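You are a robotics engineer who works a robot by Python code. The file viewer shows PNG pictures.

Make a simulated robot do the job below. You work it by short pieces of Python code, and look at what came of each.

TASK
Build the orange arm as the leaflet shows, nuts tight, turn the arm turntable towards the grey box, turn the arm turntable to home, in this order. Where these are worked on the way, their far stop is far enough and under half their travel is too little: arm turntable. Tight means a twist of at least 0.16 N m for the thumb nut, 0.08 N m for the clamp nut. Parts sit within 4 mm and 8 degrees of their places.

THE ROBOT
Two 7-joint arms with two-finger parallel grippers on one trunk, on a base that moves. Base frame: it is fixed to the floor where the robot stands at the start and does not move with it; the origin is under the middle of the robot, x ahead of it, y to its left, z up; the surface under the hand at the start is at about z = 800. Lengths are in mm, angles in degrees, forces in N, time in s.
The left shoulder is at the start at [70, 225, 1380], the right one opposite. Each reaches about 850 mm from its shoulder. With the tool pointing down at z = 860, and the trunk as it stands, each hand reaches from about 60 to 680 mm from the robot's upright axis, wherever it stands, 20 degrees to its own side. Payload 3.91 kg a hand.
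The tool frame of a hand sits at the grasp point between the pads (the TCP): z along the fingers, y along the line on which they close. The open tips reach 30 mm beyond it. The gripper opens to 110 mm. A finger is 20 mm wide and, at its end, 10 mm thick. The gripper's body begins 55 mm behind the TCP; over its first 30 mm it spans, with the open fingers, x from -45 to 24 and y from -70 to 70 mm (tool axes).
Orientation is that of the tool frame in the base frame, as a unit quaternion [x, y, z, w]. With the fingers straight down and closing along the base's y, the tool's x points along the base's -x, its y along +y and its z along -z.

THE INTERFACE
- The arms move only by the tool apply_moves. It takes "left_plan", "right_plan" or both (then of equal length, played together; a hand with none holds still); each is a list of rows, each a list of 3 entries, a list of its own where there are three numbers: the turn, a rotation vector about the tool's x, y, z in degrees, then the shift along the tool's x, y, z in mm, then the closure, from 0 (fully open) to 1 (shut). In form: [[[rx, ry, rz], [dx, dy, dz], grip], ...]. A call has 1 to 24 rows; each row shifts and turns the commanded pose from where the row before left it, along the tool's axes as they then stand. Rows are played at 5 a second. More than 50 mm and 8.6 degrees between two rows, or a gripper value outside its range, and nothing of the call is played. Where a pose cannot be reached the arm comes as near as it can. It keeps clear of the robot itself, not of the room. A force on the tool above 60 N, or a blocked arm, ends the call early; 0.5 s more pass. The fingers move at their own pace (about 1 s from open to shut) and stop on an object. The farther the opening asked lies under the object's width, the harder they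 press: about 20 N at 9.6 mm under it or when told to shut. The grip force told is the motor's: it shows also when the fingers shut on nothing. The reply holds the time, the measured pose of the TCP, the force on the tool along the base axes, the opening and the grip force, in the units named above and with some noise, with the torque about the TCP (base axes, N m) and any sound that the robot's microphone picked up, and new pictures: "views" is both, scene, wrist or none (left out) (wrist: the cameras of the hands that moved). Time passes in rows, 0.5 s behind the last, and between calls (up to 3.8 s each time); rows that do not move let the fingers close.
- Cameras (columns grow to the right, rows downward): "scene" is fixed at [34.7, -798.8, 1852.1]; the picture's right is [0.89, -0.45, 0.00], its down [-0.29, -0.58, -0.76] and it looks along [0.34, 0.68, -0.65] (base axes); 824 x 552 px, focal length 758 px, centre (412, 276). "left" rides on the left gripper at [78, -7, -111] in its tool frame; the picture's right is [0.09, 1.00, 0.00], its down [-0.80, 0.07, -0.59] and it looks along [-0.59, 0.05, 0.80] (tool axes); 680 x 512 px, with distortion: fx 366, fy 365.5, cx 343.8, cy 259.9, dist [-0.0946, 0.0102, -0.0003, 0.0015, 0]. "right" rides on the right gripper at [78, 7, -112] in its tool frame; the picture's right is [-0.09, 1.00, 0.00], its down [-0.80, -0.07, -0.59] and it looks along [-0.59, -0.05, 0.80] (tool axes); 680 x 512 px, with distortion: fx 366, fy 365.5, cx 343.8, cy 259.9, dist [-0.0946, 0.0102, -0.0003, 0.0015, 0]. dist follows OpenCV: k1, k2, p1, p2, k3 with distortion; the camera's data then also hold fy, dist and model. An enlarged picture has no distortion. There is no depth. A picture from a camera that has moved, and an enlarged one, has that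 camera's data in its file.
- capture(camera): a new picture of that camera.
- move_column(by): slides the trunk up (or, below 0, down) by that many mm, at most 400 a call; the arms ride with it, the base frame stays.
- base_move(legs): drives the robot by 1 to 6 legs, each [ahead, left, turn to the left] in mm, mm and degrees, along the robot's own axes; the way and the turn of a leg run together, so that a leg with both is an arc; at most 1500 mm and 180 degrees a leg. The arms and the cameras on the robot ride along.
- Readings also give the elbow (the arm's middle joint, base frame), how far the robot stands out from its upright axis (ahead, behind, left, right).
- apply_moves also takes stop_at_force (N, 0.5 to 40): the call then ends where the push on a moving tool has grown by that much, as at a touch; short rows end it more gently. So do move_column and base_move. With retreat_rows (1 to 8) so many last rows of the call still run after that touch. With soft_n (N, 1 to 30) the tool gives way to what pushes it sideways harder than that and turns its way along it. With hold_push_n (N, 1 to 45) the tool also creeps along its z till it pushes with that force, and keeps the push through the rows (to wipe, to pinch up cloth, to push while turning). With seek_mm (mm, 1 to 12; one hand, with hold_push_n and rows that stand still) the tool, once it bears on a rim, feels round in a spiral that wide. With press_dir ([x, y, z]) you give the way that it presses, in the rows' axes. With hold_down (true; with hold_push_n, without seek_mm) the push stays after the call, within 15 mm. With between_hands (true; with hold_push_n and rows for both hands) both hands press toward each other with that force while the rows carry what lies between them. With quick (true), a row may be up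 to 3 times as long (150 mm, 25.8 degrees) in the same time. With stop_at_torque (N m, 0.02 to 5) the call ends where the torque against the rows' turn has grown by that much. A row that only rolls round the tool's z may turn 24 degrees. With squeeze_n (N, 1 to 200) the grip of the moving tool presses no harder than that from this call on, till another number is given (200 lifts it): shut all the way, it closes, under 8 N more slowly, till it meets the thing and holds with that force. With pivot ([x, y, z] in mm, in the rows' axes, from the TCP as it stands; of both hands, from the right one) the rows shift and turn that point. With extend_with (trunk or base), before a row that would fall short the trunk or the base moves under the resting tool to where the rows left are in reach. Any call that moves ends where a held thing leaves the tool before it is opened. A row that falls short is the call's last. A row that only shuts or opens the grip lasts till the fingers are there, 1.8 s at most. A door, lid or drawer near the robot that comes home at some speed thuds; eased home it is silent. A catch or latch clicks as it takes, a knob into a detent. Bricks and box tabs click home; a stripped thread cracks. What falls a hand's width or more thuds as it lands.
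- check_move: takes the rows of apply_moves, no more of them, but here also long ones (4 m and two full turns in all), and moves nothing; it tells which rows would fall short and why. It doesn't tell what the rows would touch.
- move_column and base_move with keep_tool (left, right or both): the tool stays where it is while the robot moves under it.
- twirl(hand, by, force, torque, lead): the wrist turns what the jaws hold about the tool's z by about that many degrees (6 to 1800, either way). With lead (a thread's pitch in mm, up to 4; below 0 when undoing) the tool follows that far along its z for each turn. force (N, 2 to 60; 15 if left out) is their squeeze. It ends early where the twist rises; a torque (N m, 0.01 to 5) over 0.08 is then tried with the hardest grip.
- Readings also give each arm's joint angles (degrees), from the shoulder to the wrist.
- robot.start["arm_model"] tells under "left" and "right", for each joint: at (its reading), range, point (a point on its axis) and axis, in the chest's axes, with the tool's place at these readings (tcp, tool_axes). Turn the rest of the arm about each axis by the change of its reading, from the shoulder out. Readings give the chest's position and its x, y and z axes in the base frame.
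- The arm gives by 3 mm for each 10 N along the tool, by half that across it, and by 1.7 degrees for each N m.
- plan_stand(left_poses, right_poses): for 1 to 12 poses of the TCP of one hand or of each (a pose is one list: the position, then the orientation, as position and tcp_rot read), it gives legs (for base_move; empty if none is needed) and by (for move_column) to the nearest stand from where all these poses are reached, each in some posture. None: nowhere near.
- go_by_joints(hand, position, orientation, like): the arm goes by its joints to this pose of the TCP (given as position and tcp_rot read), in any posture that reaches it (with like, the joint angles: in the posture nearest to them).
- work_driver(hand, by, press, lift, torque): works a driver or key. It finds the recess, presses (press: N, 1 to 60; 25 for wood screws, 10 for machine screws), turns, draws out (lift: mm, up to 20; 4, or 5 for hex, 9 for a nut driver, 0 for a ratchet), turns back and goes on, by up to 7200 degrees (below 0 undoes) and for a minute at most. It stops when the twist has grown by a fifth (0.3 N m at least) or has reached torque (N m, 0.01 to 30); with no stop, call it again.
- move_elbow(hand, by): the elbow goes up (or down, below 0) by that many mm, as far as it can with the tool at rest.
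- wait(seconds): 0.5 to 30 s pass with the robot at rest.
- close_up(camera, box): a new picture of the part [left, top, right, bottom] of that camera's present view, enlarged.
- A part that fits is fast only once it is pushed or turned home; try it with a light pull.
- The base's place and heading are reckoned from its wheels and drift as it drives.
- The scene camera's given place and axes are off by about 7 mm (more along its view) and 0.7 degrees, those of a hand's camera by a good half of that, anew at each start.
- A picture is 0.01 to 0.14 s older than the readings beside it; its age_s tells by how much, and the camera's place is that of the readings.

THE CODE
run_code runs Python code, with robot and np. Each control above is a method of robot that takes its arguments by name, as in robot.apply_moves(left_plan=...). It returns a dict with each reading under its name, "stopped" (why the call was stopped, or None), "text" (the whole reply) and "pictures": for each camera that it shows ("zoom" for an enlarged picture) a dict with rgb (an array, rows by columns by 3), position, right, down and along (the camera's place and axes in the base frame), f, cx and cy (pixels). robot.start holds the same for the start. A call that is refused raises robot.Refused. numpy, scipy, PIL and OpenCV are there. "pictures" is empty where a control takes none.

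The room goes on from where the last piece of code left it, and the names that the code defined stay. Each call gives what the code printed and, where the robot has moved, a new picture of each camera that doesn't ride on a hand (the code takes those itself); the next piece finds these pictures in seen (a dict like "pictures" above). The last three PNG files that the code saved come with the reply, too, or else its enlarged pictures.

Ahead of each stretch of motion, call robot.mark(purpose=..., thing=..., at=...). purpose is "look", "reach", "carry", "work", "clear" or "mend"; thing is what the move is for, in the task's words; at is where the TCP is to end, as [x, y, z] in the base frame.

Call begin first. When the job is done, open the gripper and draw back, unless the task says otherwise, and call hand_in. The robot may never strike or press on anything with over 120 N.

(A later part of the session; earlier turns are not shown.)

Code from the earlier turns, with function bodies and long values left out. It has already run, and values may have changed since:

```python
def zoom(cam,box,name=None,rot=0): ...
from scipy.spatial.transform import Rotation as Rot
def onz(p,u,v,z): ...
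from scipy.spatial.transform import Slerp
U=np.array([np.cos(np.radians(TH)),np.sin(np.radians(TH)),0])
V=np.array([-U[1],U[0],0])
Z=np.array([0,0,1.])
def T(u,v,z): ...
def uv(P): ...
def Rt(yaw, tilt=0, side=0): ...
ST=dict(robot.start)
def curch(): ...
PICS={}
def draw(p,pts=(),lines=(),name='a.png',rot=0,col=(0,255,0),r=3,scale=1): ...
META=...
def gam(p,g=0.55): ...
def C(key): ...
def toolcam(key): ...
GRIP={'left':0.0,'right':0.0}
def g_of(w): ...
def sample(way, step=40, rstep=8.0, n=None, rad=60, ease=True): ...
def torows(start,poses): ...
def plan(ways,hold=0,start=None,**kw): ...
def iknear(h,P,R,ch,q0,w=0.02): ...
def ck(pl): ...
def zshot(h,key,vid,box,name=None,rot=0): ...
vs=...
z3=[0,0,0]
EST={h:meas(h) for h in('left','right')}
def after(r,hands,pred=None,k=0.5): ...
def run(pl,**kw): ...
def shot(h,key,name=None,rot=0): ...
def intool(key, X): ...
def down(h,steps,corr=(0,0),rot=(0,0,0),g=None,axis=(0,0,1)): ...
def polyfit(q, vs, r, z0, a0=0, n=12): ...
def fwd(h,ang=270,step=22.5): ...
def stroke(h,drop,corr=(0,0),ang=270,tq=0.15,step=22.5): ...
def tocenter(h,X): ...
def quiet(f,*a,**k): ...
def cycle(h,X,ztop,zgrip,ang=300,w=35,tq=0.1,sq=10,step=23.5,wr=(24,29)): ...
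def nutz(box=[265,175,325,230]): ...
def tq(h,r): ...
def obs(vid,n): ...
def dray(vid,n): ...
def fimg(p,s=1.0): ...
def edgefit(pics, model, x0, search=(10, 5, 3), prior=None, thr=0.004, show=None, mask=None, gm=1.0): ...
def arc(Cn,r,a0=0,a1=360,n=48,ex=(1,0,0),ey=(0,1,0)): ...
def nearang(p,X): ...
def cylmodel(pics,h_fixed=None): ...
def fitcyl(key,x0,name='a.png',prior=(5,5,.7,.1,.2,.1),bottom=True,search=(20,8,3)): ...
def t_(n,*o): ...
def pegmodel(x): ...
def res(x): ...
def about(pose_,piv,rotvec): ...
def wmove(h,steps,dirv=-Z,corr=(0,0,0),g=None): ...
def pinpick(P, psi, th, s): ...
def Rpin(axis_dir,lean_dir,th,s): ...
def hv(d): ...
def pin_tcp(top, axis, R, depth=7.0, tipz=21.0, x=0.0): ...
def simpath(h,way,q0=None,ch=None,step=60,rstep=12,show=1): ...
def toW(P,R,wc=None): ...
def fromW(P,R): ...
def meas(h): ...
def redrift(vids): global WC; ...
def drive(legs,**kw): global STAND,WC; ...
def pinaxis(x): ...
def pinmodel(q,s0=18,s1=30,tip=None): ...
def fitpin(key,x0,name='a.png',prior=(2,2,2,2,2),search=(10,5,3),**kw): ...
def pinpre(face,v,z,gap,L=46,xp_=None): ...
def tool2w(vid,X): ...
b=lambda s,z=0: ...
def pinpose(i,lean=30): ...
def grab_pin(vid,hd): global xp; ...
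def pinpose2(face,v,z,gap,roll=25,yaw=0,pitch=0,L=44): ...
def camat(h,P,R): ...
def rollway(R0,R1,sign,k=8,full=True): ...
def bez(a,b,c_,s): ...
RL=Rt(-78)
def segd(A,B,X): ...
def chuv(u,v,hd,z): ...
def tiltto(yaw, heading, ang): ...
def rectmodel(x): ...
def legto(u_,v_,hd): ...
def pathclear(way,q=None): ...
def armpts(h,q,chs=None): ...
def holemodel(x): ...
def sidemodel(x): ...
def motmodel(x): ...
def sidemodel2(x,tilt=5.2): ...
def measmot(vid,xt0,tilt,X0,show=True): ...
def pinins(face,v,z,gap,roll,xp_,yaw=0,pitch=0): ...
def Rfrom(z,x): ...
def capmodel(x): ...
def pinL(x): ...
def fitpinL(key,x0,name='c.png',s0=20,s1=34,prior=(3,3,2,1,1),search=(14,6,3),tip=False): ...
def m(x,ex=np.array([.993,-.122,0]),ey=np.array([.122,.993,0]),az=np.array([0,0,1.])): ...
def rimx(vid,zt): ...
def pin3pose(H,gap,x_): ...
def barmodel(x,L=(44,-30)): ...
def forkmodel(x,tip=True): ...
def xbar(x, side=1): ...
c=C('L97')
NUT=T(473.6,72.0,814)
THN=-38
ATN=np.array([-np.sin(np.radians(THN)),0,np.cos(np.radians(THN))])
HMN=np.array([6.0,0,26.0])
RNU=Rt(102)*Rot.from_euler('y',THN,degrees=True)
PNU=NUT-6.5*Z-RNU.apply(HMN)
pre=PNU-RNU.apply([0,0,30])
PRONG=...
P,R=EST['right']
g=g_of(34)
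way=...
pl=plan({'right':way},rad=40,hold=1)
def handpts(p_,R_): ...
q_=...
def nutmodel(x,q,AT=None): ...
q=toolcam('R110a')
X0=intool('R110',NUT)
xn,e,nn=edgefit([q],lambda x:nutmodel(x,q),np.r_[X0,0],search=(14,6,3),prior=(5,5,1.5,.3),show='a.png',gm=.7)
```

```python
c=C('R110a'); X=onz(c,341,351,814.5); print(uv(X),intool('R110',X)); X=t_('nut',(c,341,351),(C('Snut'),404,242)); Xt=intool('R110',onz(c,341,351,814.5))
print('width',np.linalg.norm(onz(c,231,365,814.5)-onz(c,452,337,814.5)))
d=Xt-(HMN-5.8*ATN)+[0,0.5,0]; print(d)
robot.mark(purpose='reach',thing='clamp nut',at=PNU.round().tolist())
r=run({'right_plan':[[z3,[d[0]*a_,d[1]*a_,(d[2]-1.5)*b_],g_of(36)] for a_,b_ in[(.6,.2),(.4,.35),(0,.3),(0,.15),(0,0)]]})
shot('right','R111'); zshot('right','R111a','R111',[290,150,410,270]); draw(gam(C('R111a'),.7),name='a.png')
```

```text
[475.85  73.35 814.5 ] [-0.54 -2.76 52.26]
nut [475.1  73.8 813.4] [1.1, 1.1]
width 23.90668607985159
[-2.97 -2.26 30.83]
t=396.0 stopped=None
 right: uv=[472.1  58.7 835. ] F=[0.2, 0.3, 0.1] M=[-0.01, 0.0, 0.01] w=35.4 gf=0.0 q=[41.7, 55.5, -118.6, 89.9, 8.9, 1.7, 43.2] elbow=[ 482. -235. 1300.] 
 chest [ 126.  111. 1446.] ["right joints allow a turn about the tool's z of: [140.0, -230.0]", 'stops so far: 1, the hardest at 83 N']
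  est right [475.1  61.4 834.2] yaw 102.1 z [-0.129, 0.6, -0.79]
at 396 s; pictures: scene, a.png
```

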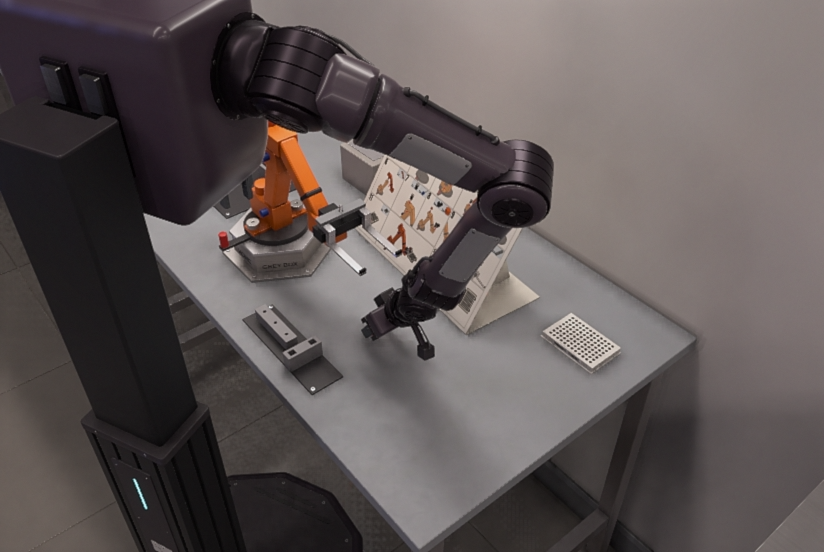

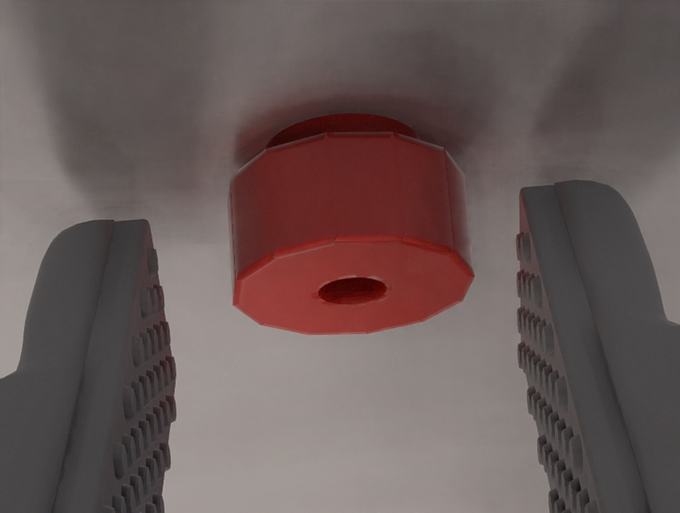

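```python
c=C('R111a')
for z_ in(814,815,816):
    X=onz(c,352,291,z_); print(z_,uv(X).round(1),'w',np.linalg.norm(onz(c,233,305,z_-.3)-onz(c,475,276,z_-.3)).round(2),'mid in tool',(intool('R111',X)+5.8*ATN).round(1))
cs=C('Snut'); print('scene w',np.linalg.norm(onz(cs,310,229,815)-onz(cs,501,262,815)).round(2),np.linalg.norm(onz(cs,307,262,815)-onz(cs,501,225,815)).round(2))
```

```text
814 [474.6  73.8 814. ] w 24.34 mid in tool [ 6.2  0.5 28.2]
815 [474.5  71.4 815. ] w 23.93 mid in tool [ 7.5  0.5 25.9]
816 [474.5  69.  816. ] w 23.52 mid in tool [ 8.8  0.6 23.6]
scene w 23.95 24.05
at 396 s; pictures: none, as the robot has not moved
```

```python
r=run({'right_plan':[[z3,[1.2,1.0,0.4],g_of(36)],[z3,z3,g_of(36)],[z3,z3,1.0]]})
shot('right','R112'); zshot('right','R112a','R112',[290,150,410,270]); draw(gam(C('R112a'),.7),name='a.png')
zshot('scene','Sst112','S',[325,192,357,222],'b.png')
```

```text
t=397.2 stopped=None
 right: uv=[472.1  58.4 835.4] F=[0.2, -0.1, 0.2] M=[-0.03, 0.0, 0.0] w=23.0 gf=19.2 q=[41.6, 55.4, -118.6, 89.9, 8.9, 1.7, 43.3] elbow=[ 482. -235. 1300.] 
 chest [ 126.  111. 1446.] ["right joints allow a turn about the tool's z of: [140.0, -230.0]", 'stops so far: 1, the hardest at 83 N']
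  est right [474.3  61.  833.8] yaw 102.1 z [-0.13, 0.599, -0.79]
at 397 s; pictures: scene, a.png, b.png
```

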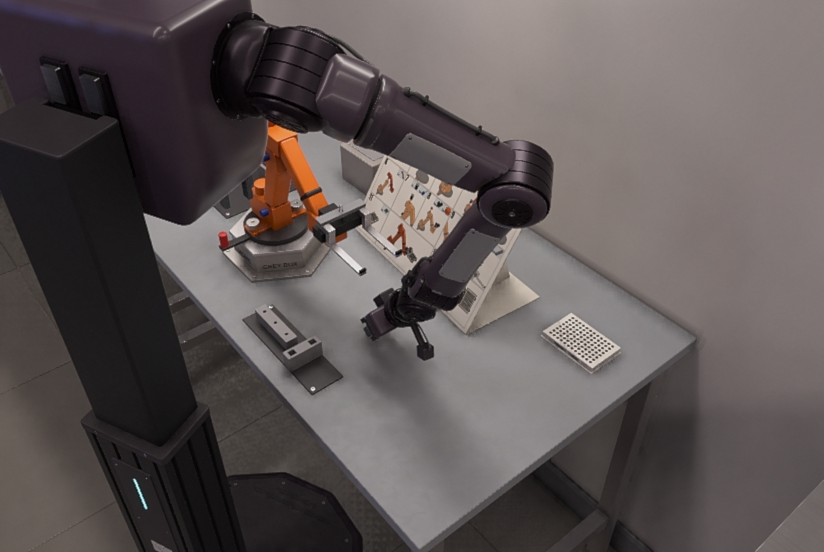

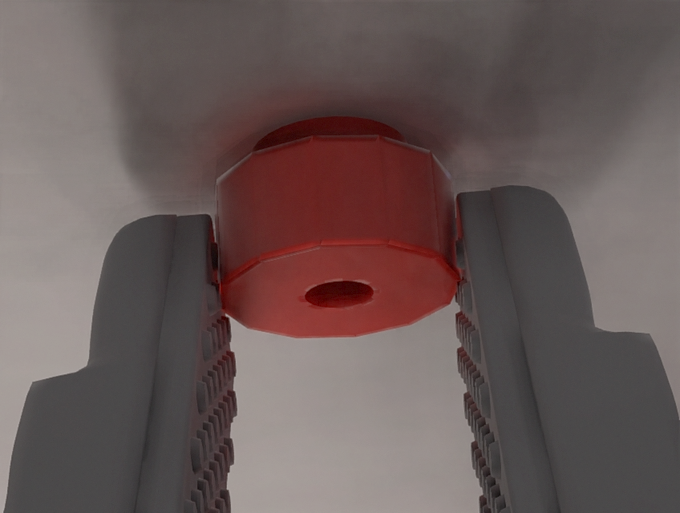

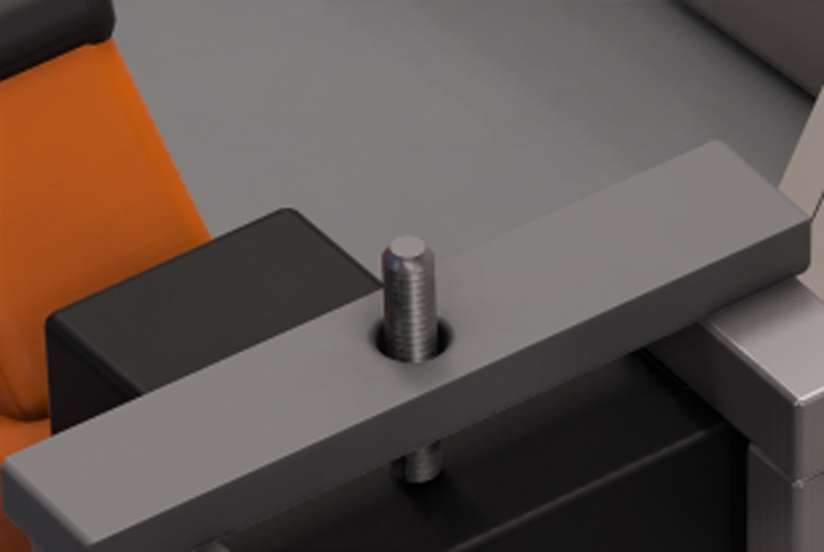

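```python
c=C('R112a'); NT=intool('R112',onz(c,339,294,814.8)); NB=NT+14.5*ATN; print('nut top',NT,'bottom',NB)
STT=onz(C('Sst112'),408,247,1056.3); print('stud',uv(STT))
RNP=Rot.from_rotvec(U*2.7,degrees=True)*Rt(150)*Rot.from_euler('y',THN,degrees=True)
tgt=STT+8*Z-RNP.apply(NB); P,R=EST['right']; print(uv(tgt))
tl=lambda y_:Rt(y_)*Rot.from_euler('y',THN,degrees=True)
way=[(P+T(0,-14,22),R,1.0),(T(478,-45,935),tl(106),1.0),(T(492,-30,1085),tl(128),1.0),(tgt+T(8,-20,14),RNP,1.0),(tgt,RNP,1.0)]
pl=plan({'right':way},rad=35,hold=1); ok=ck(pl); mn=[]
q_=ST['right_joint angles']
for p_,R_,_ in sample([(P,R,1)]+way,rad=35):
    e,q_,_=iknear('right',*fromW(p_,R_),curch(),q_); el=armpts('right',q_); H=handpts(p_,R_)+[p_+R_.apply(NB)]
    mn.append((round(min(np.linalg.norm(PRONG-x,axis=1).min() for x in H)),round(segd(el[5],p_-R_.apply([0,0,55]),PRONG))))
print(mn,q_.round())
if ok and min(m_[0] for m_ in mn)>25:
    robot.mark(purpose='carry',thing='clamp nut',at=tgt.round().tolist())
    r=run(pl); shot('right','R113','b.png'); zshot('right','R113a','R113',[290,110,410,260]); draw(gam(C('R113a'),.7),name='a.png'); zshot('scene','Sn113','S',[322,182,362,222],'c.png')
```

```text
nut top [ 3.92 -0.76 20.97] bottom [12.85 -0.76 32.4 ]
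stud [ 472.25  164.24 1056.3 ]
[ 479.04  155.54 1097.37]
15 every row is in reach
[(29, 79), (35, 83), (47, 93), (73, 114), (66, 121), (49, 125), (50, 139), (70, 160), (71, 160), (71, 150), (73, 150), (76, 152), (73, 146), (65, 137)] [ 70.  60. -93. 116. -54.  16.  29.]
t=400.7 stopped=None
 right: uv=[ 475.5  152.4 1099.2] F=[0.1, 0.2, 0.0] M=[0.0, 0.01, -0.04] w=22.9 gf=19.9 q=[74.5, 61.5, -99.2, 117.5, -50.9, 16.8, 30.1] elbow=[ 524. -236. 1396.] 
 chest [ 126.  111. 1446.] ["right joints allow a turn about the tool's z of: [140.0, -210.0]", 'stops so far: 1, the hardest at 83 N']
  est right [ 478.   155.5 1098. ] yaw 149.9 z [-0.542, 0.347, -0.766]
at 401 s; pictures: scene, b.png, a.png, c.png
```

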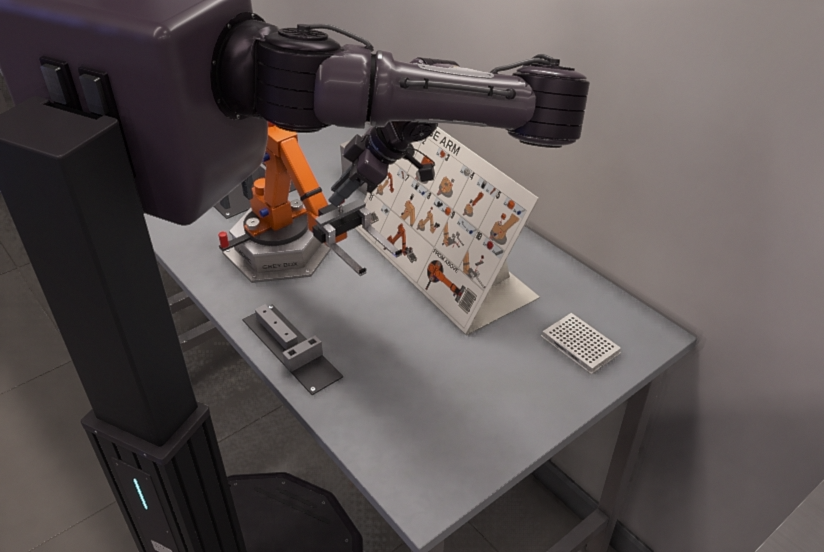

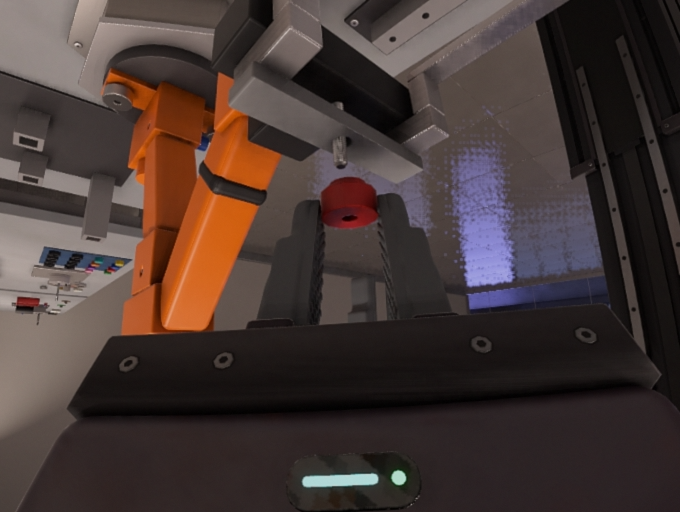

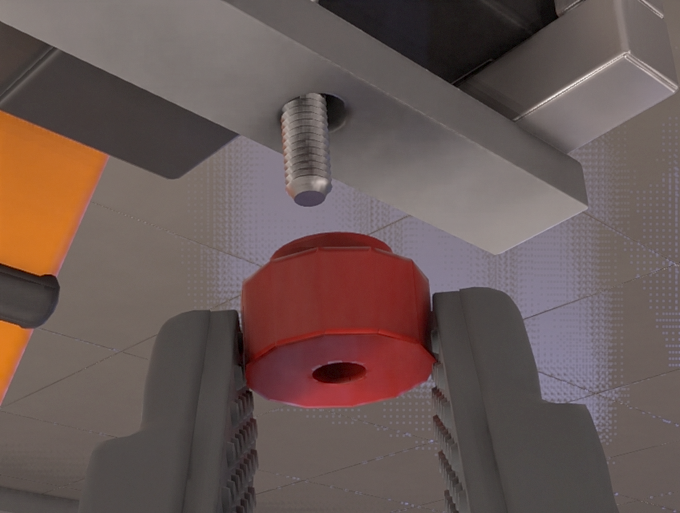

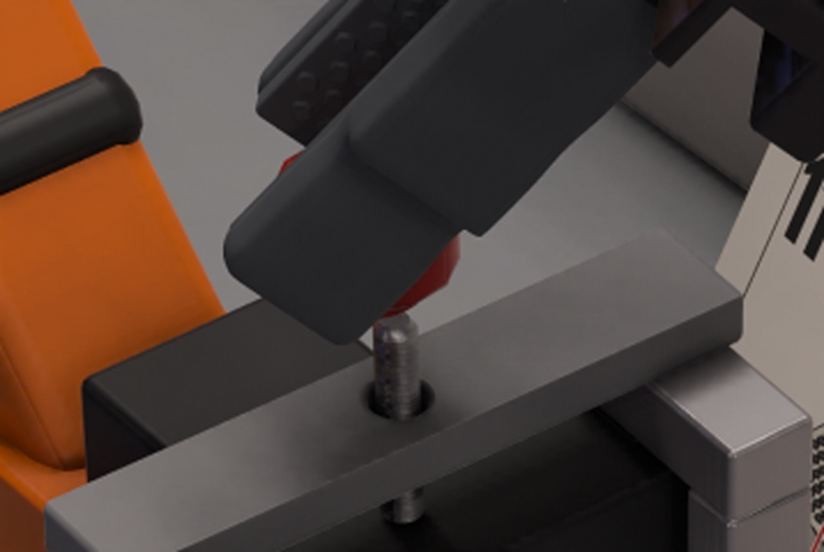

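```python
c=C('R113a'); cs=C('Sn113'); q=toolcam('R113a')
S1=t_('stud top',(c,310,199),(cs,395,323)); S0_=t_('stud foot',(c,304,110),(cs,399,402))
print('stud axis',(uv(S1-S0_)/np.linalg.norm(S1-S0_)).round(3))
def nutpoly(x):
    Rn=Rot.from_rotvec([0,x[3],0],degrees=True); a=Rn.apply(ATN); e2=np.array([0,1.,0]); e1=np.cross(e2,a); c0=np.array(x[:3])
    top=arc(c0+.3*a,12,x[4],x[4]+360,13,e1,e2); bot=arc(c0+10.7*a,12,x[4],x[4]+360,13,e1,e2); return c0,a,top,bot,arc(c0+14.3*a,7.6,0,360,30,e1,e2),arc(c0,3.3,0,360,20,e1,e2)
def nm(x):
    c0,a,top,bot,col,ho=nutpoly(x); seg=lambda A,i:np.linspace(A[i]*.85+A[i+1]*.15,A[i]*.15+A[i+1]*.85,5)
    return [seg(top,i) for i in(4,5,6,7)]+[seg(bot,i) for i in(0,1,10,11)]+[ho]+[np.linspace(top[i],bot[i],8)[1:-1] for i in(3,9)]
xn,e,nn=edgefit([q],nm,np.r_[NT,0,0],search=(8,4,3),prior=(2,2,2,3,8),gm=.7); print(xn,e,nn)
c0,a,top,bot,col,ho=nutpoly(xn); W=lambda A:np.array([tool2w('R113',p) for p in A])
draw(gam(c,.7),lines=[W(top),W(bot),W(col),W(ho)],name='a.png'); draw(gam(cs,.7),lines=[W(top),W(bot),W(col)],pts=[S1],name='b.png')
NBw=tool2w('R113',c0+14.3*a); print('nut bottom',uv(NBw).round(1),'axis',(uv(tool2w('R113',c0)-NBw)/14.3).round(3))
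```

```text
stud top [ 473.   165.7 1055.3] [0.5, 0.5]
stud foot [ 473.   166.3 1042.3] [0.5, 0.5]
stud axis [-0.   -0.05  1.  ]
[ 4.42 -0.68 20.16 -0.7  -3.15] 0.62 74
nut bottom [ 471.6  163.7 1065.4] axis [ 0.01 -0.06  1.  ]
at 401 s; pictures: a.png, b.png
```

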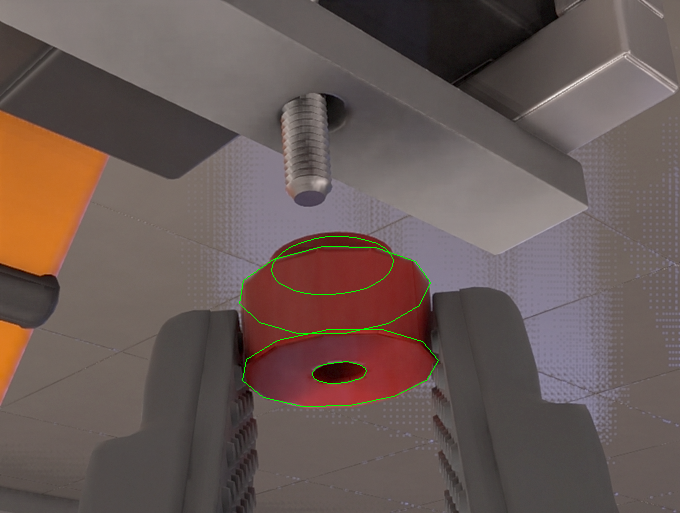

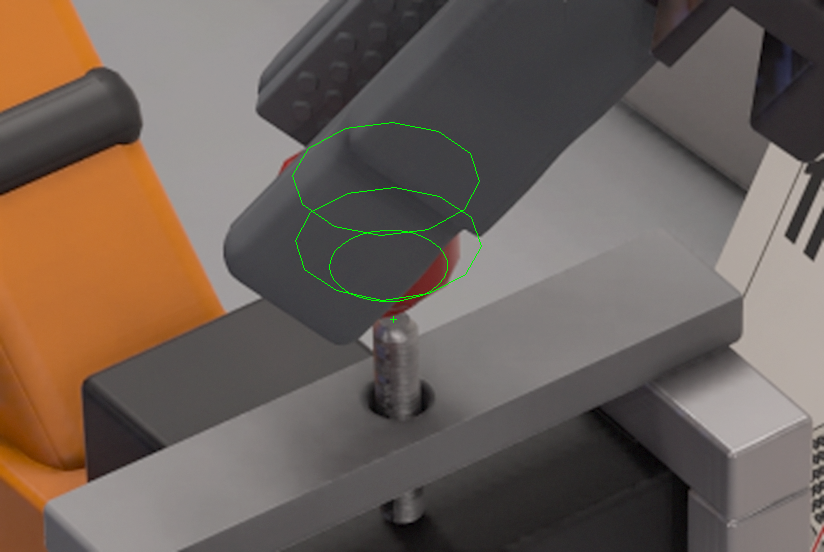

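```python
rd=xn[:3]-np.asarray(q['position']); rd/=np.linalg.norm(rd); xn2=xn.copy(); xn2[:3]+=2.9*rd
c0,a,top,bot,col,ho=nutpoly(xn2); NBt=c0+14.5*a; NBw=tool2w('R113',NBt); sa=(S1-S0_)/np.linalg.norm(S1-S0_)
d=S1+2.8*sa-NBw; print(uv(NBw),uv(d))
P,R=EST['right']
r=run({'right_plan':torows((P,R),[(P+d*[.7,.7,.2],R,1.0),(P+d*[1,1,.7],R,1.0),(P+d,R,1.0),(P+d,R,1.0)])})
shot('right','R114'); zshot('right','R114a','R114',[310,130,390,230]); zshot('scene','Sn114','S',[326,188,356,218])
c=C('R114a'); cs=C('Sn114'); W=lambda A:np.array([tool2w('R114',p) for p in A])
draw(gam(c,.7),lines=[W(top),W(bot),W(col)],pts=[tool2w('R114',NBt+k*a) for k in(0,2.8,15)],name='a.png',r=6); draw(gam(cs,.7),lines=[W(top),W(bot),W(col)],pts=[tool2w('R114',NBt+k*a) for k in(0,2.8,15)],name='b.png',r=6)
```

```text
[ 469.68  165.65 1064.24] [ 3.31 -0.1  -6.17]
t=401.8 stopped=None
 right: uv=[ 480.   150.6 1093.4] F=[0.5, -0.9, -0.7] M=[-0.01, 0.01, -0.01] w=22.9 gf=20.2 q=[74.1, 61.0, -99.5, 116.1, -50.8, 17.1, 29.0] elbow=[ 526. -232. 1397.] 
 chest [ 126.  111. 1445.] ["right joints allow a turn about the tool's z of: [140.0, -210.0]", 'stops so far: 1, the hardest at 83 N']
  est right [ 481.4  155.1 1092.1] yaw 149.8 z [-0.542, 0.347, -0.766]
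at 402 s; pictures: scene, a.png, b.png
```

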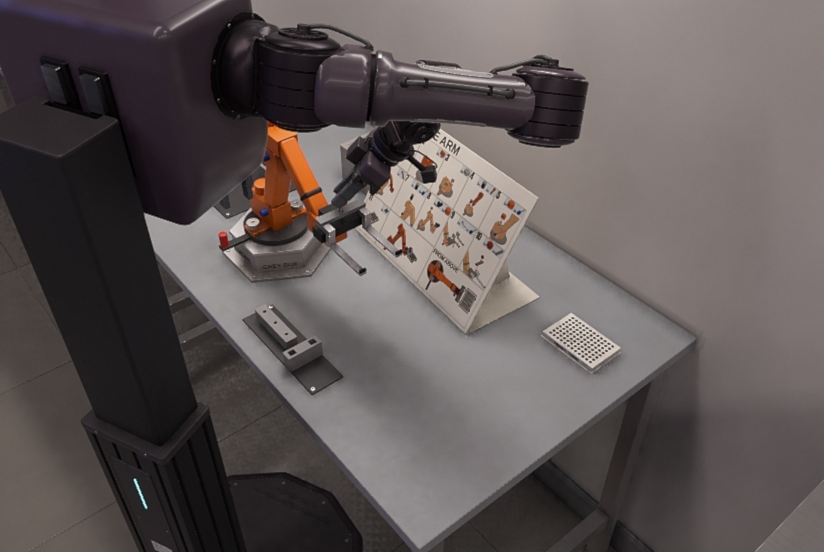

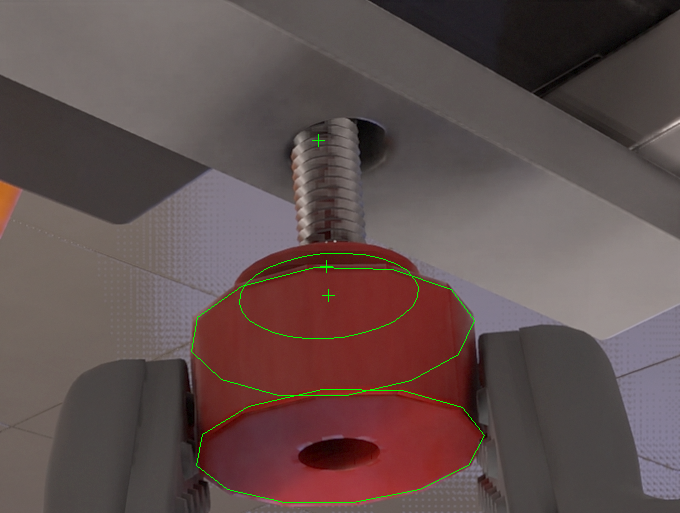

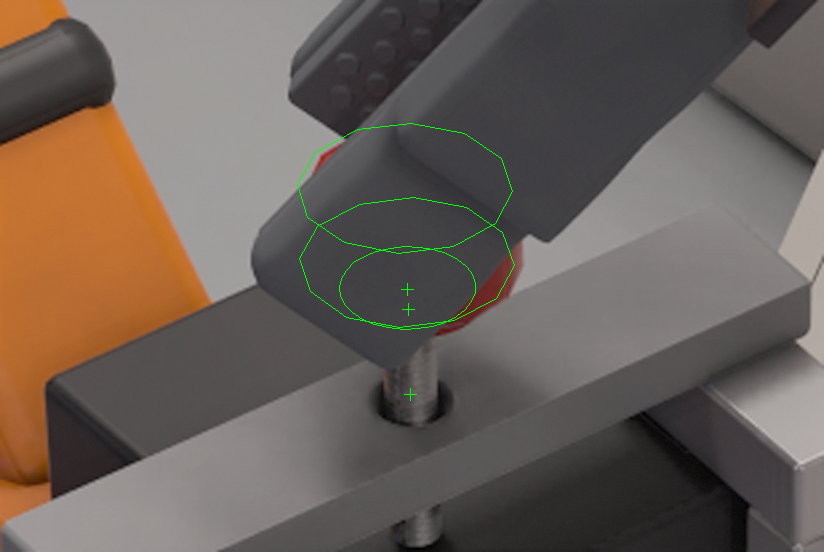

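```python
r=run(wmove('right',[0,0.8,1,1,1,1.2,1.5,2,2,1.5,1.2,1,1],dirv=-sa,corr=-1.0*U),stop_at_force=3)
shot('right','R115'); zshot('right','R115a','R115',[310,130,390,230]); draw(gam(C('R115a'),.7),name='a.png'); zshot('scene','Sn115','S',[326,188,356,218],'b.png')
```

```text
t=403.6 stopped=stopped in row 7 (right hand): the force on the tool changed by as much as was asked; the commanded pose now lies on the row's line, as far along as the tool got
 right: uv=[ 480.7  152.5 1088.7] F=[-0.2, -0.2, 1.1] M=[-0.03, 0.02, -0.01] w=22.9 gf=19.4 q=[73.8, 60.5, -99.5, 115.4, -50.7, 17.1, 28.7] elbow=[ 524. -229. 1396.] 
 chest [ 126.  110. 1445.] ["right joints allow a turn about the tool's z of: [150.0, -210.0]", 'stops so far: 1, the hardest at 83 N', "stopped in row 7 (right hand): the force on the tool changed by as much as was asked; the commanded pose now lies on the row's line, as far along as the tool got"]
  est right [ 482.7  156.2 1088.4] yaw 149.9 z [-0.544, 0.346, -0.764]
at 404 s; pictures: scene, a.png, b.png
```

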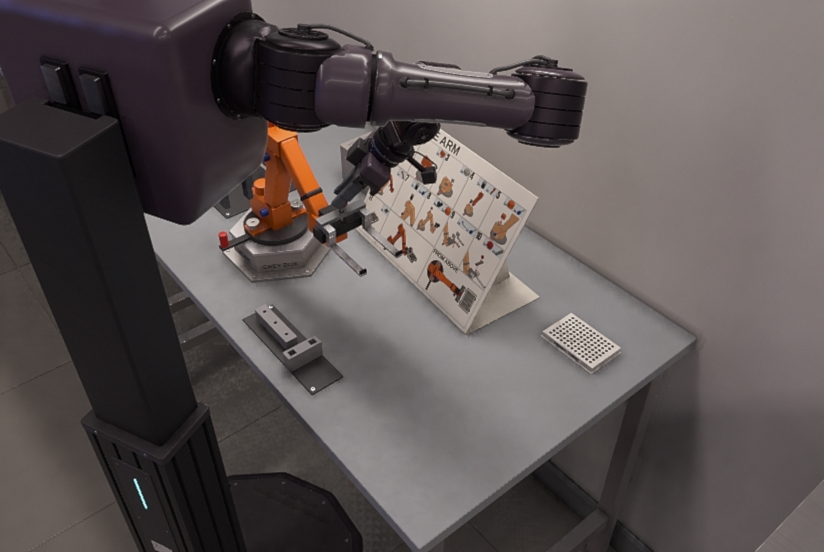

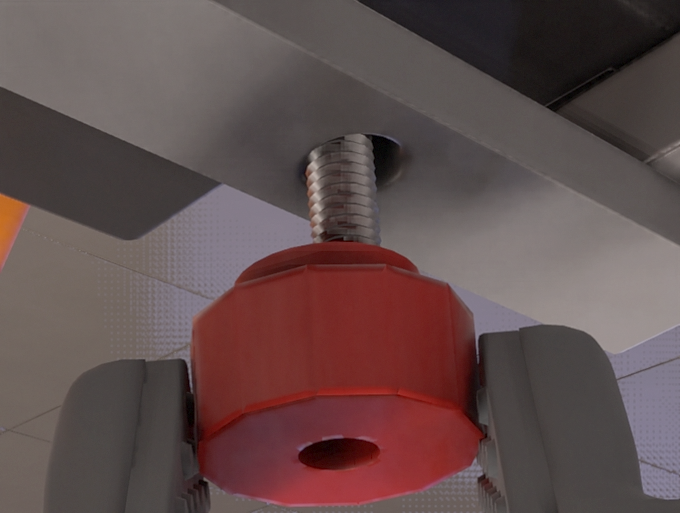

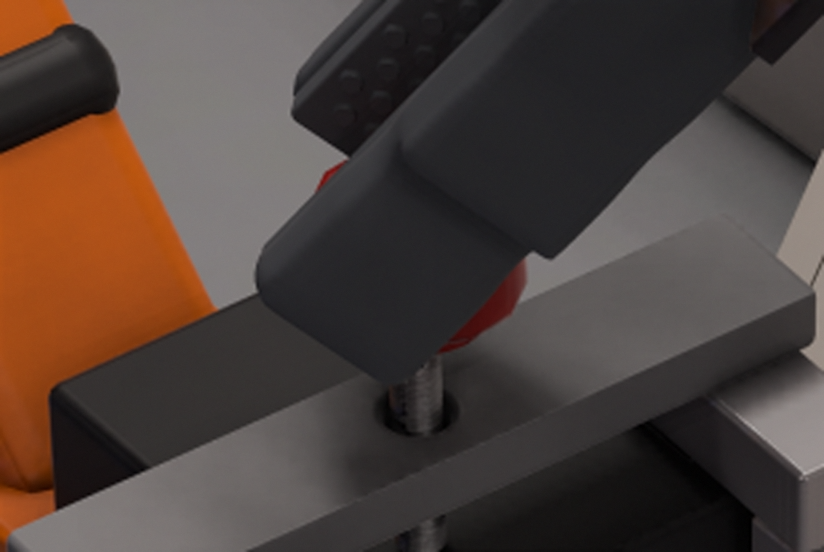

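```python
P,R=EST['right']; d=-1.35*U-1.35*V
r=run({'right_plan':torows((P,R),[(P+1.6*Z+.3*d,R,1.0),(P+1.6*Z+d,R,1.0),(P+1.6*Z+d,R,1.0)])})
shot('right','R116'); zshot('right','R116a','R116',[310,130,390,230]); draw(gam(C('R116a'),.7),name='a.png'); zshot('scene','Sn116','S',[326,188,356,218],'b.png')
```

```text
t=404.3 stopped=None
 right: uv=[ 479.9  151.  1090.6] F=[0.2, -0.7, -0.9] M=[0.03, -0.05, -0.01] w=22.9 gf=19.7 q=[73.8, 61.0, -99.5, 116.0, -50.7, 16.9, 28.7] elbow=[ 523. -232. 1394.] 
 chest [ 126.  111. 1445.] ["right joints allow a turn about the tool's z of: [150.0, -210.0]", 'stops so far: 1, the hardest at 83 N']
  est right [ 481.3  154.6 1090. ] yaw 149.9 z [-0.543, 0.347, -0.765]
at 404 s; pictures: scene, a.png, b.png
```

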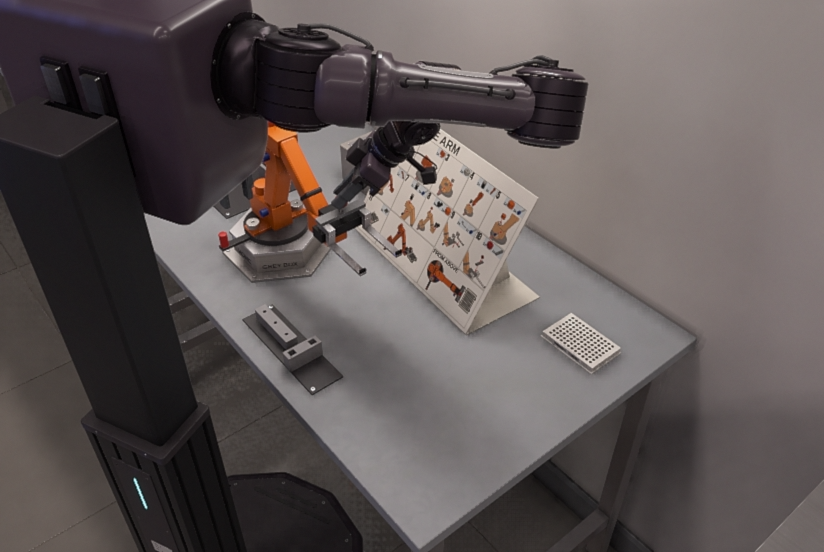

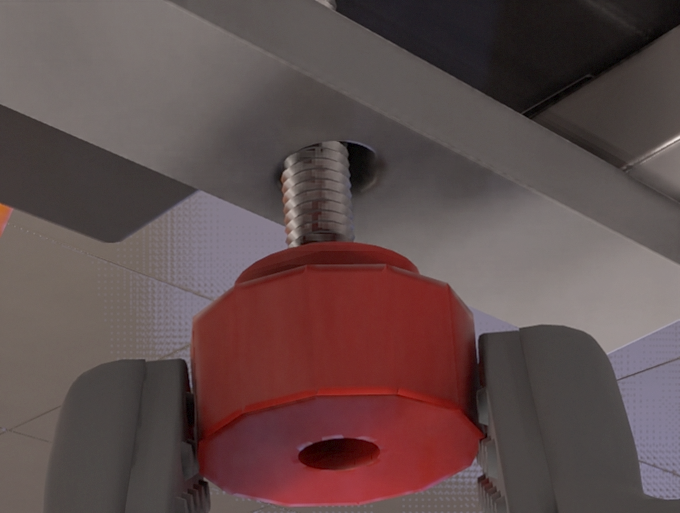

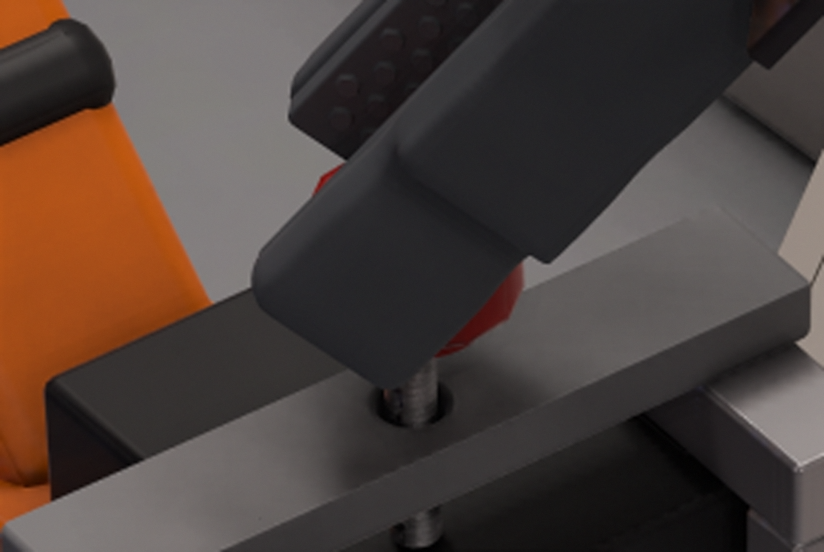

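```python
r=run(wmove('right',[0.7,0.8,1,1,1.2,1.5,1.5,1.5,1.2,1,1,1],dirv=-sa,corr=-0.35*U+0.3*V),stop_at_force=3.5)
shot('right','R117'); zshot('right','R117a','R117',[310,130,390,230]); draw(gam(C('R117a'),.7),name='a.png'); zshot('scene','Sn117','S',[326,188,356,218],'b.png')
```

```text
t=407.2 stopped=stopped in row 12 (right hand): the force on the tool changed by as much as was asked; the commanded pose now lies on the row's line, as far along as the tool got
 right: uv=[ 477.8  152.9 1081.1] F=[-0.5, 1.2, 2.4] M=[0.1, 0.01, 0.0] w=22.9 gf=20.3 q=[72.5, 60.4, -99.9, 114.9, -49.7, 16.3, 27.6] elbow=[ 524. -229. 1389.] 
 chest [ 126.  111. 1445.] ["right joints allow a turn about the tool's z of: [150.0, -210.0]", 'stops so far: 1, the hardest at 83 N', "stopped in row 12 (right hand): the force on the tool changed by as much as was asked; the commanded pose now lies on the row's line, as far along as the tool got"]
  est right [ 480.1  155.3 1080.6] yaw 149.9 z [-0.542, 0.35, -0.764]
at 407 s; pictures: scene, a.png, b.png
```

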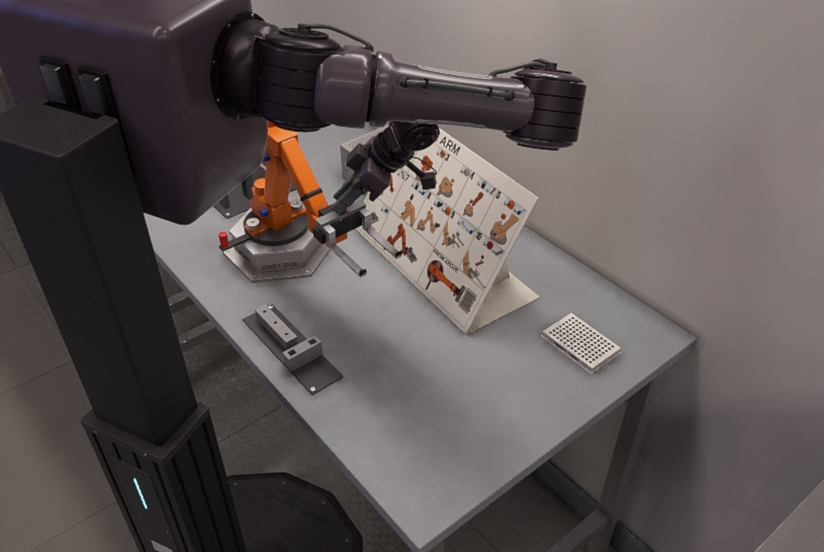

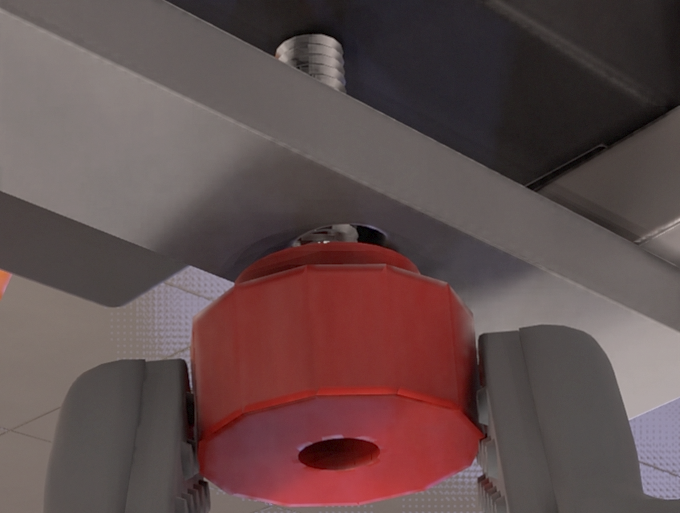

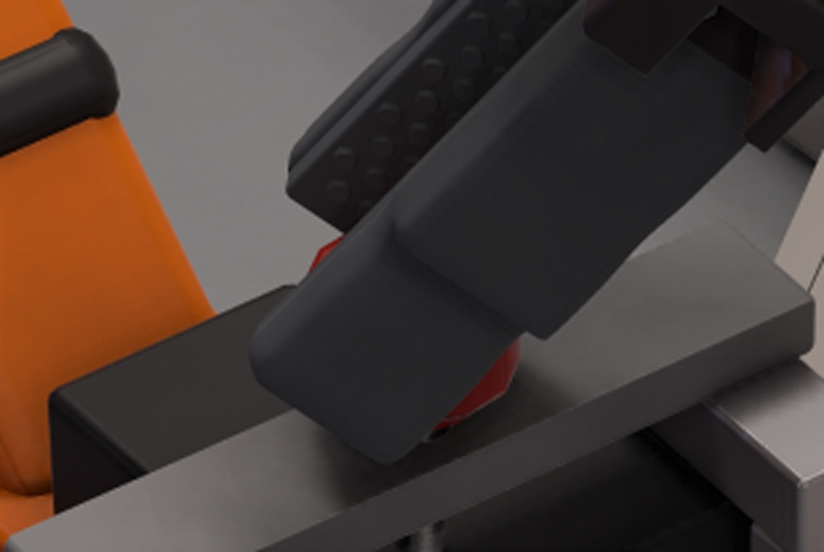

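```python
EST['right']=meas('right'); P,R=EST['right']; g=g_of(36); GRIP['right']=g
NTOP=P+R.apply(xn2[:3]+[0,.5,0])+0.8*Z; print(uv(NTOP))
RV=lambda yw:Rot.align_vectors([sa],[Z])[0]*Rt(yw)
R1=RV(195); sl=Slerp([0,1],Rot.from_quat([R.as_quat(),R1.as_quat()])); t0=R.inv().apply(NTOP-P); t1=np.array([0,0,20.5]); ps=[]
for s in np.r_[0.06,np.linspace(.2,.92,6),1,1]: ps.append((NTOP-sl(s).apply(t0*(1-s)+t1*s+[0,0,3*np.sin(np.pi*s)]),sl(s),g))
pr_=[[z3,z3,g]]*3+torows((P,R),ps); pl_=plan({'left':[(T(318,405,1060),RL,g_of(36))]},n=8)['left_plan']
pl={'right_plan':pr_,'left_plan':pl_+[[z3,z3,pl_[-1][2]]]*(len(pr_)-len(pl_))}
if ck(pl):
    robot.mark(purpose='reach',thing='clamp nut, upright grip for turning (right hand)',at=ps[-1][0].round().tolist())
    r=run(pl); shot('right','R118'); zshot('right','R118a','R118',[280,140,420,290]); draw(gam(C('R118a'),.7),name='a.png'); zshot('scene','Sn118','S',[320,186,360,222],'b.png'); shot('left','L118','c.png')
```

```text
[ 471.64  164.29 1062.17]
12 every row is in reach
t=410.7 stopped=None
 right: uv=[ 468.7  161.4 1082.3] F=[0.6, 0.2, -0.2] M=[0.05, -0.01, 0.0] w=36.0 gf=0.1 q=[88.5, 34.7, -109.3, 123.2, -71.4, -13.2, 18.2] elbow=[ 578. -101. 1427.]
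 left: uv=[ 316.9  402.8 1062. ] F=[-0.3, 0.4, 0.7] M=[-0.02, -0.02, 0.02] w=35.2 gf=0.0 q=[96.3, 49.4, -126.2, 132.0, -62.8, -17.4, 52.5] elbow=[ 190.  627. 1452.] 
 chest [ 125.  113. 1442.] ["left joints allow a turn about the tool's z of: [230.0, -120.0]", "right joints allow a turn about the tool's z of: [150.0, -200.0]", 'stops so far: 1, the hardest at 83 N']
  est right [ 471.   164.  1082.5] yaw -165.1 z [-0.006, 0.045, -0.999]
  est left [ 318.   405.4 1060.7] yaw -78.0 z [0.002, 0.001, -1.0]
at 411 s; pictures: scene, a.png, b.png, c.png
```

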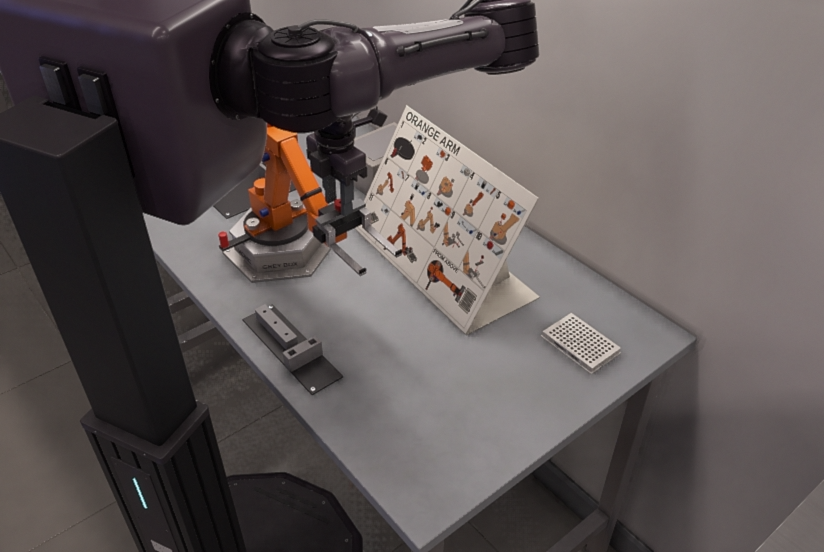

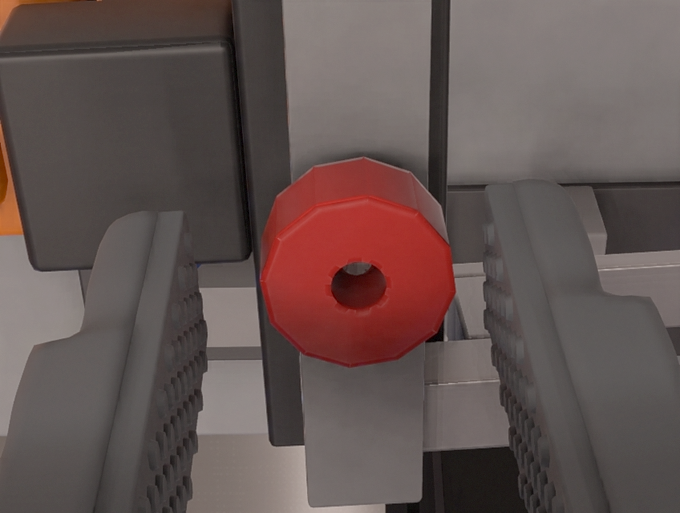

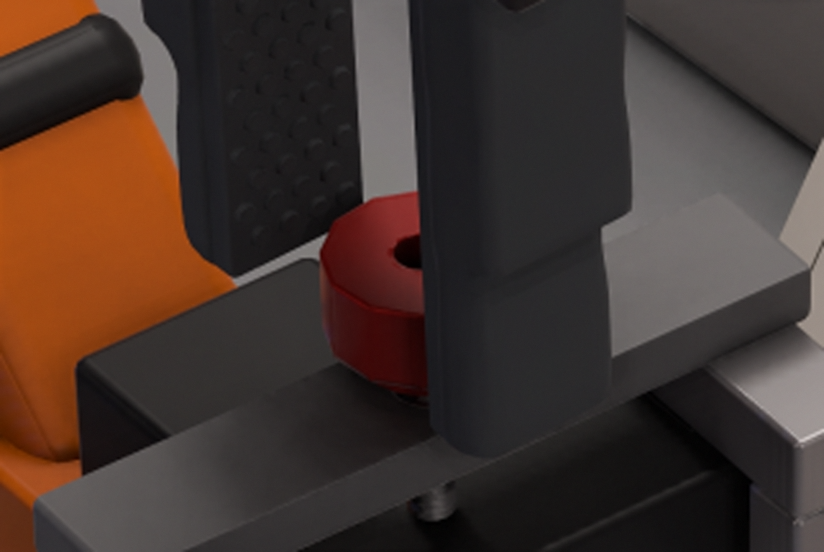

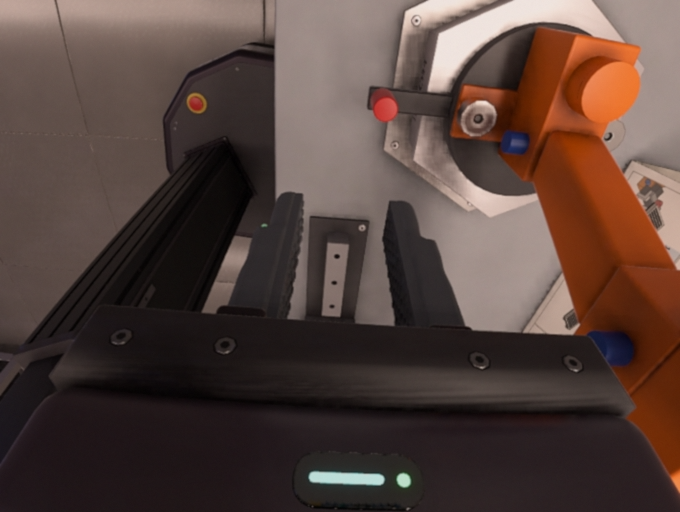

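```python
import inspect
zshot('right','right','R119a',[280,140,420,290],'r119a.png')
```

```text
at 411 s; pictures: r119a.png
```

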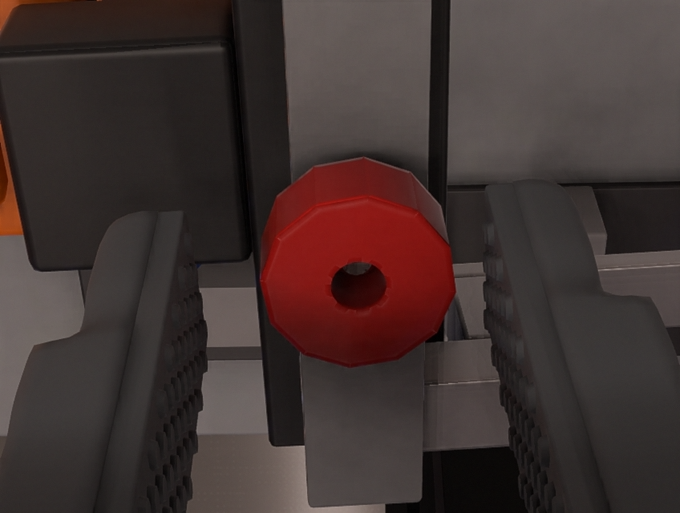

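```python
q=toolcam('R119a')
vs=[(367,196),(319,204),(280,236),(262,279),(270,321),(302,353),(349,366),(396,358),(435,327),(455,284),(446,241),(414,208)]
print(polyfit(q,vs,12,20))
x=fitcyl('R119a',[0,1,20,11.8,11,11.8],'a.png',bottom=False,search=(10,5,3))
print(EST['right'][0], uv(EST['right'][0]), uv(meas('right')[0]))
zshot('scene','scene','S',[380,130,520,230],'s.png') if False else None
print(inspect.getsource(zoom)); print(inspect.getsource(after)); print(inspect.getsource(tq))
```

```text
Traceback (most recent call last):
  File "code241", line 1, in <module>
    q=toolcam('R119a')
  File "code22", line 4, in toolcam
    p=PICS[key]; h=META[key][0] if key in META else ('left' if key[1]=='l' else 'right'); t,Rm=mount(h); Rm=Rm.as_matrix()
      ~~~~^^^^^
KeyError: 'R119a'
at 411 s; pictures: none, as the robot has not moved
```

```python
print(list(META.items())[-4:])
PICS.pop('right',None); META.pop('right',None)
zshot('right','R119a',META['R118a'][2],[280,140,420,290],'r119a.png')
q=toolcam('R119a')
vs=[(367,196),(319,204),(280,236),(262,279),(270,321),(302,353),(349,366),(396,358),(435,327),(455,284),(446,241),(414,208)]
print(polyfit(q,vs,12,20))
x=fitcyl('R119a',[0,1,20,11.8,11,11.8],'a.png',bottom=False,search=(10,5,3))
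print(EST['right'][0], uv(EST['right'][0]), uv(meas('right')[0]))
```

```text
[('R118a', ('right', 4, 'R118')), ('Sn118', ('scene', 0, 'S')), ('L118', ('left', 4, 'L118')), ('right', ('right', 4, 'R119a'))]
(array([ 1.61,  1.35, 21.55]), np.float64(8.6), np.float64(0.58))
cyl [ 3.11  1.1  16.92 11.81 11.   11.8 ] 1.28 44
[ 426.61  258.38 1082.47] [ 471.01  164.04 1082.47] [ 470.45  164.78 1082.3 ]
at 411 s; pictures: r119a.png, a.png
```

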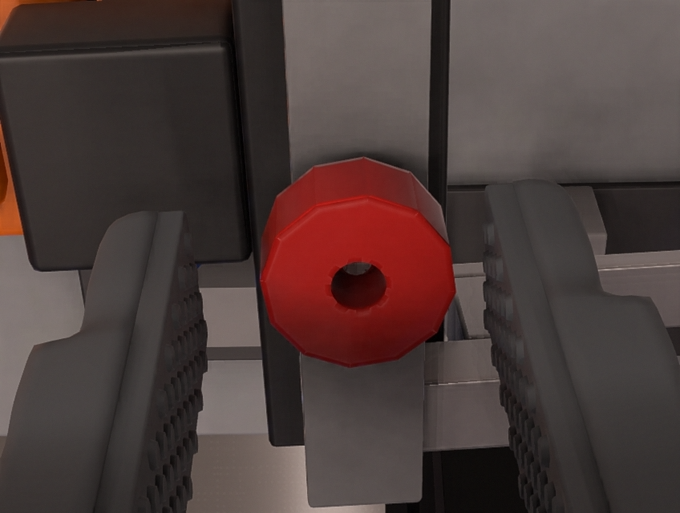

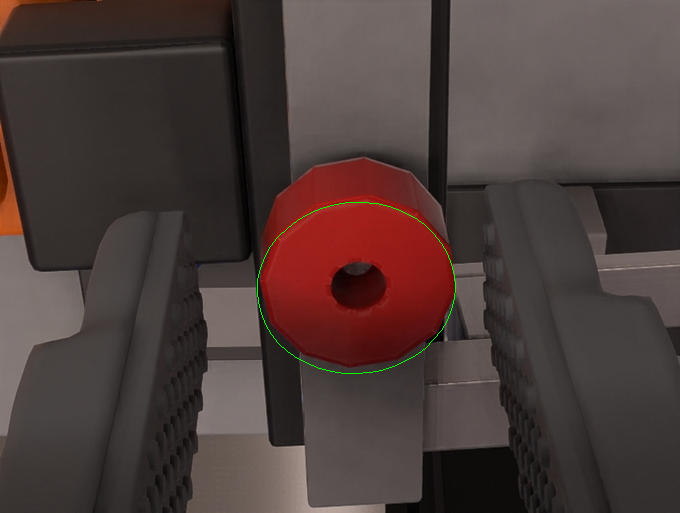

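```python
h='right'
P,R=EST[h]; NUT=P+R.apply([1.6,1.8,21.55]); print(uv(NUT))
robot.mark(purpose='work',thing='clamp nut',at=(NUT+sa*20).tolist())
r=quiet(run,{'right_plan':[[z3,[1.6,1.8,1.5],g_of(31)],[z3,z3,1.0]]},squeeze_n=10); tq(h,r)
def fwdl(h,ang,step=22.5,lead=1.0):
    k=int(np.ceil(ang/step)); return {h+'_plan':[[[0,0,ang/k],[0,0,lead*ang/k/360],1.0]]*k}
if not r['stopped'] and 20<r['right_width']<26:
    r=quiet(run,fwdl(h,143,lead=2),stop_at_torque=0.1); tq(h,r)
print(r['right_joints'] if 'right_joints' in r else [k for k in r.keys()])
shot(h,'R120'); zshot('right','R120a','R120',[280,140,420,290],'r120a.png')
```

```text
[ 472.77  163.29 1060.87]
411.7 yaw -165.1 F [-0.6, 1.6, 0.3] M [0.02, -0.01, -0.03] w 23.4 9.2 None
413.6 yaw 52.0 F [-0.6, 1.7, -0.1] M [0.06, 0.07, 0.01] w 23.3 9.0 None
['stopped', 'text', 'time_s', 'left_position', 'left_tcp_rot', 'left_contact_force', 'left_moment', 'left_width', 'left_gripper_force', 'left_joint angles', 'left_elbow', 'right_position', 'right_tcp_rot', 'right_contact_force', 'right_moment', 'right_width', 'right_gripper_force', 'right_joint angles', 'right_elbow', "right joints allow a turn about the tool's z of", 'trunk travel left (down, up)', 'robot x, y, heading', 'stands out', 'chest position', 'chest axes', 'stops so far', 'pictures']
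at 414 s; pictures: scene, r120a.png
```

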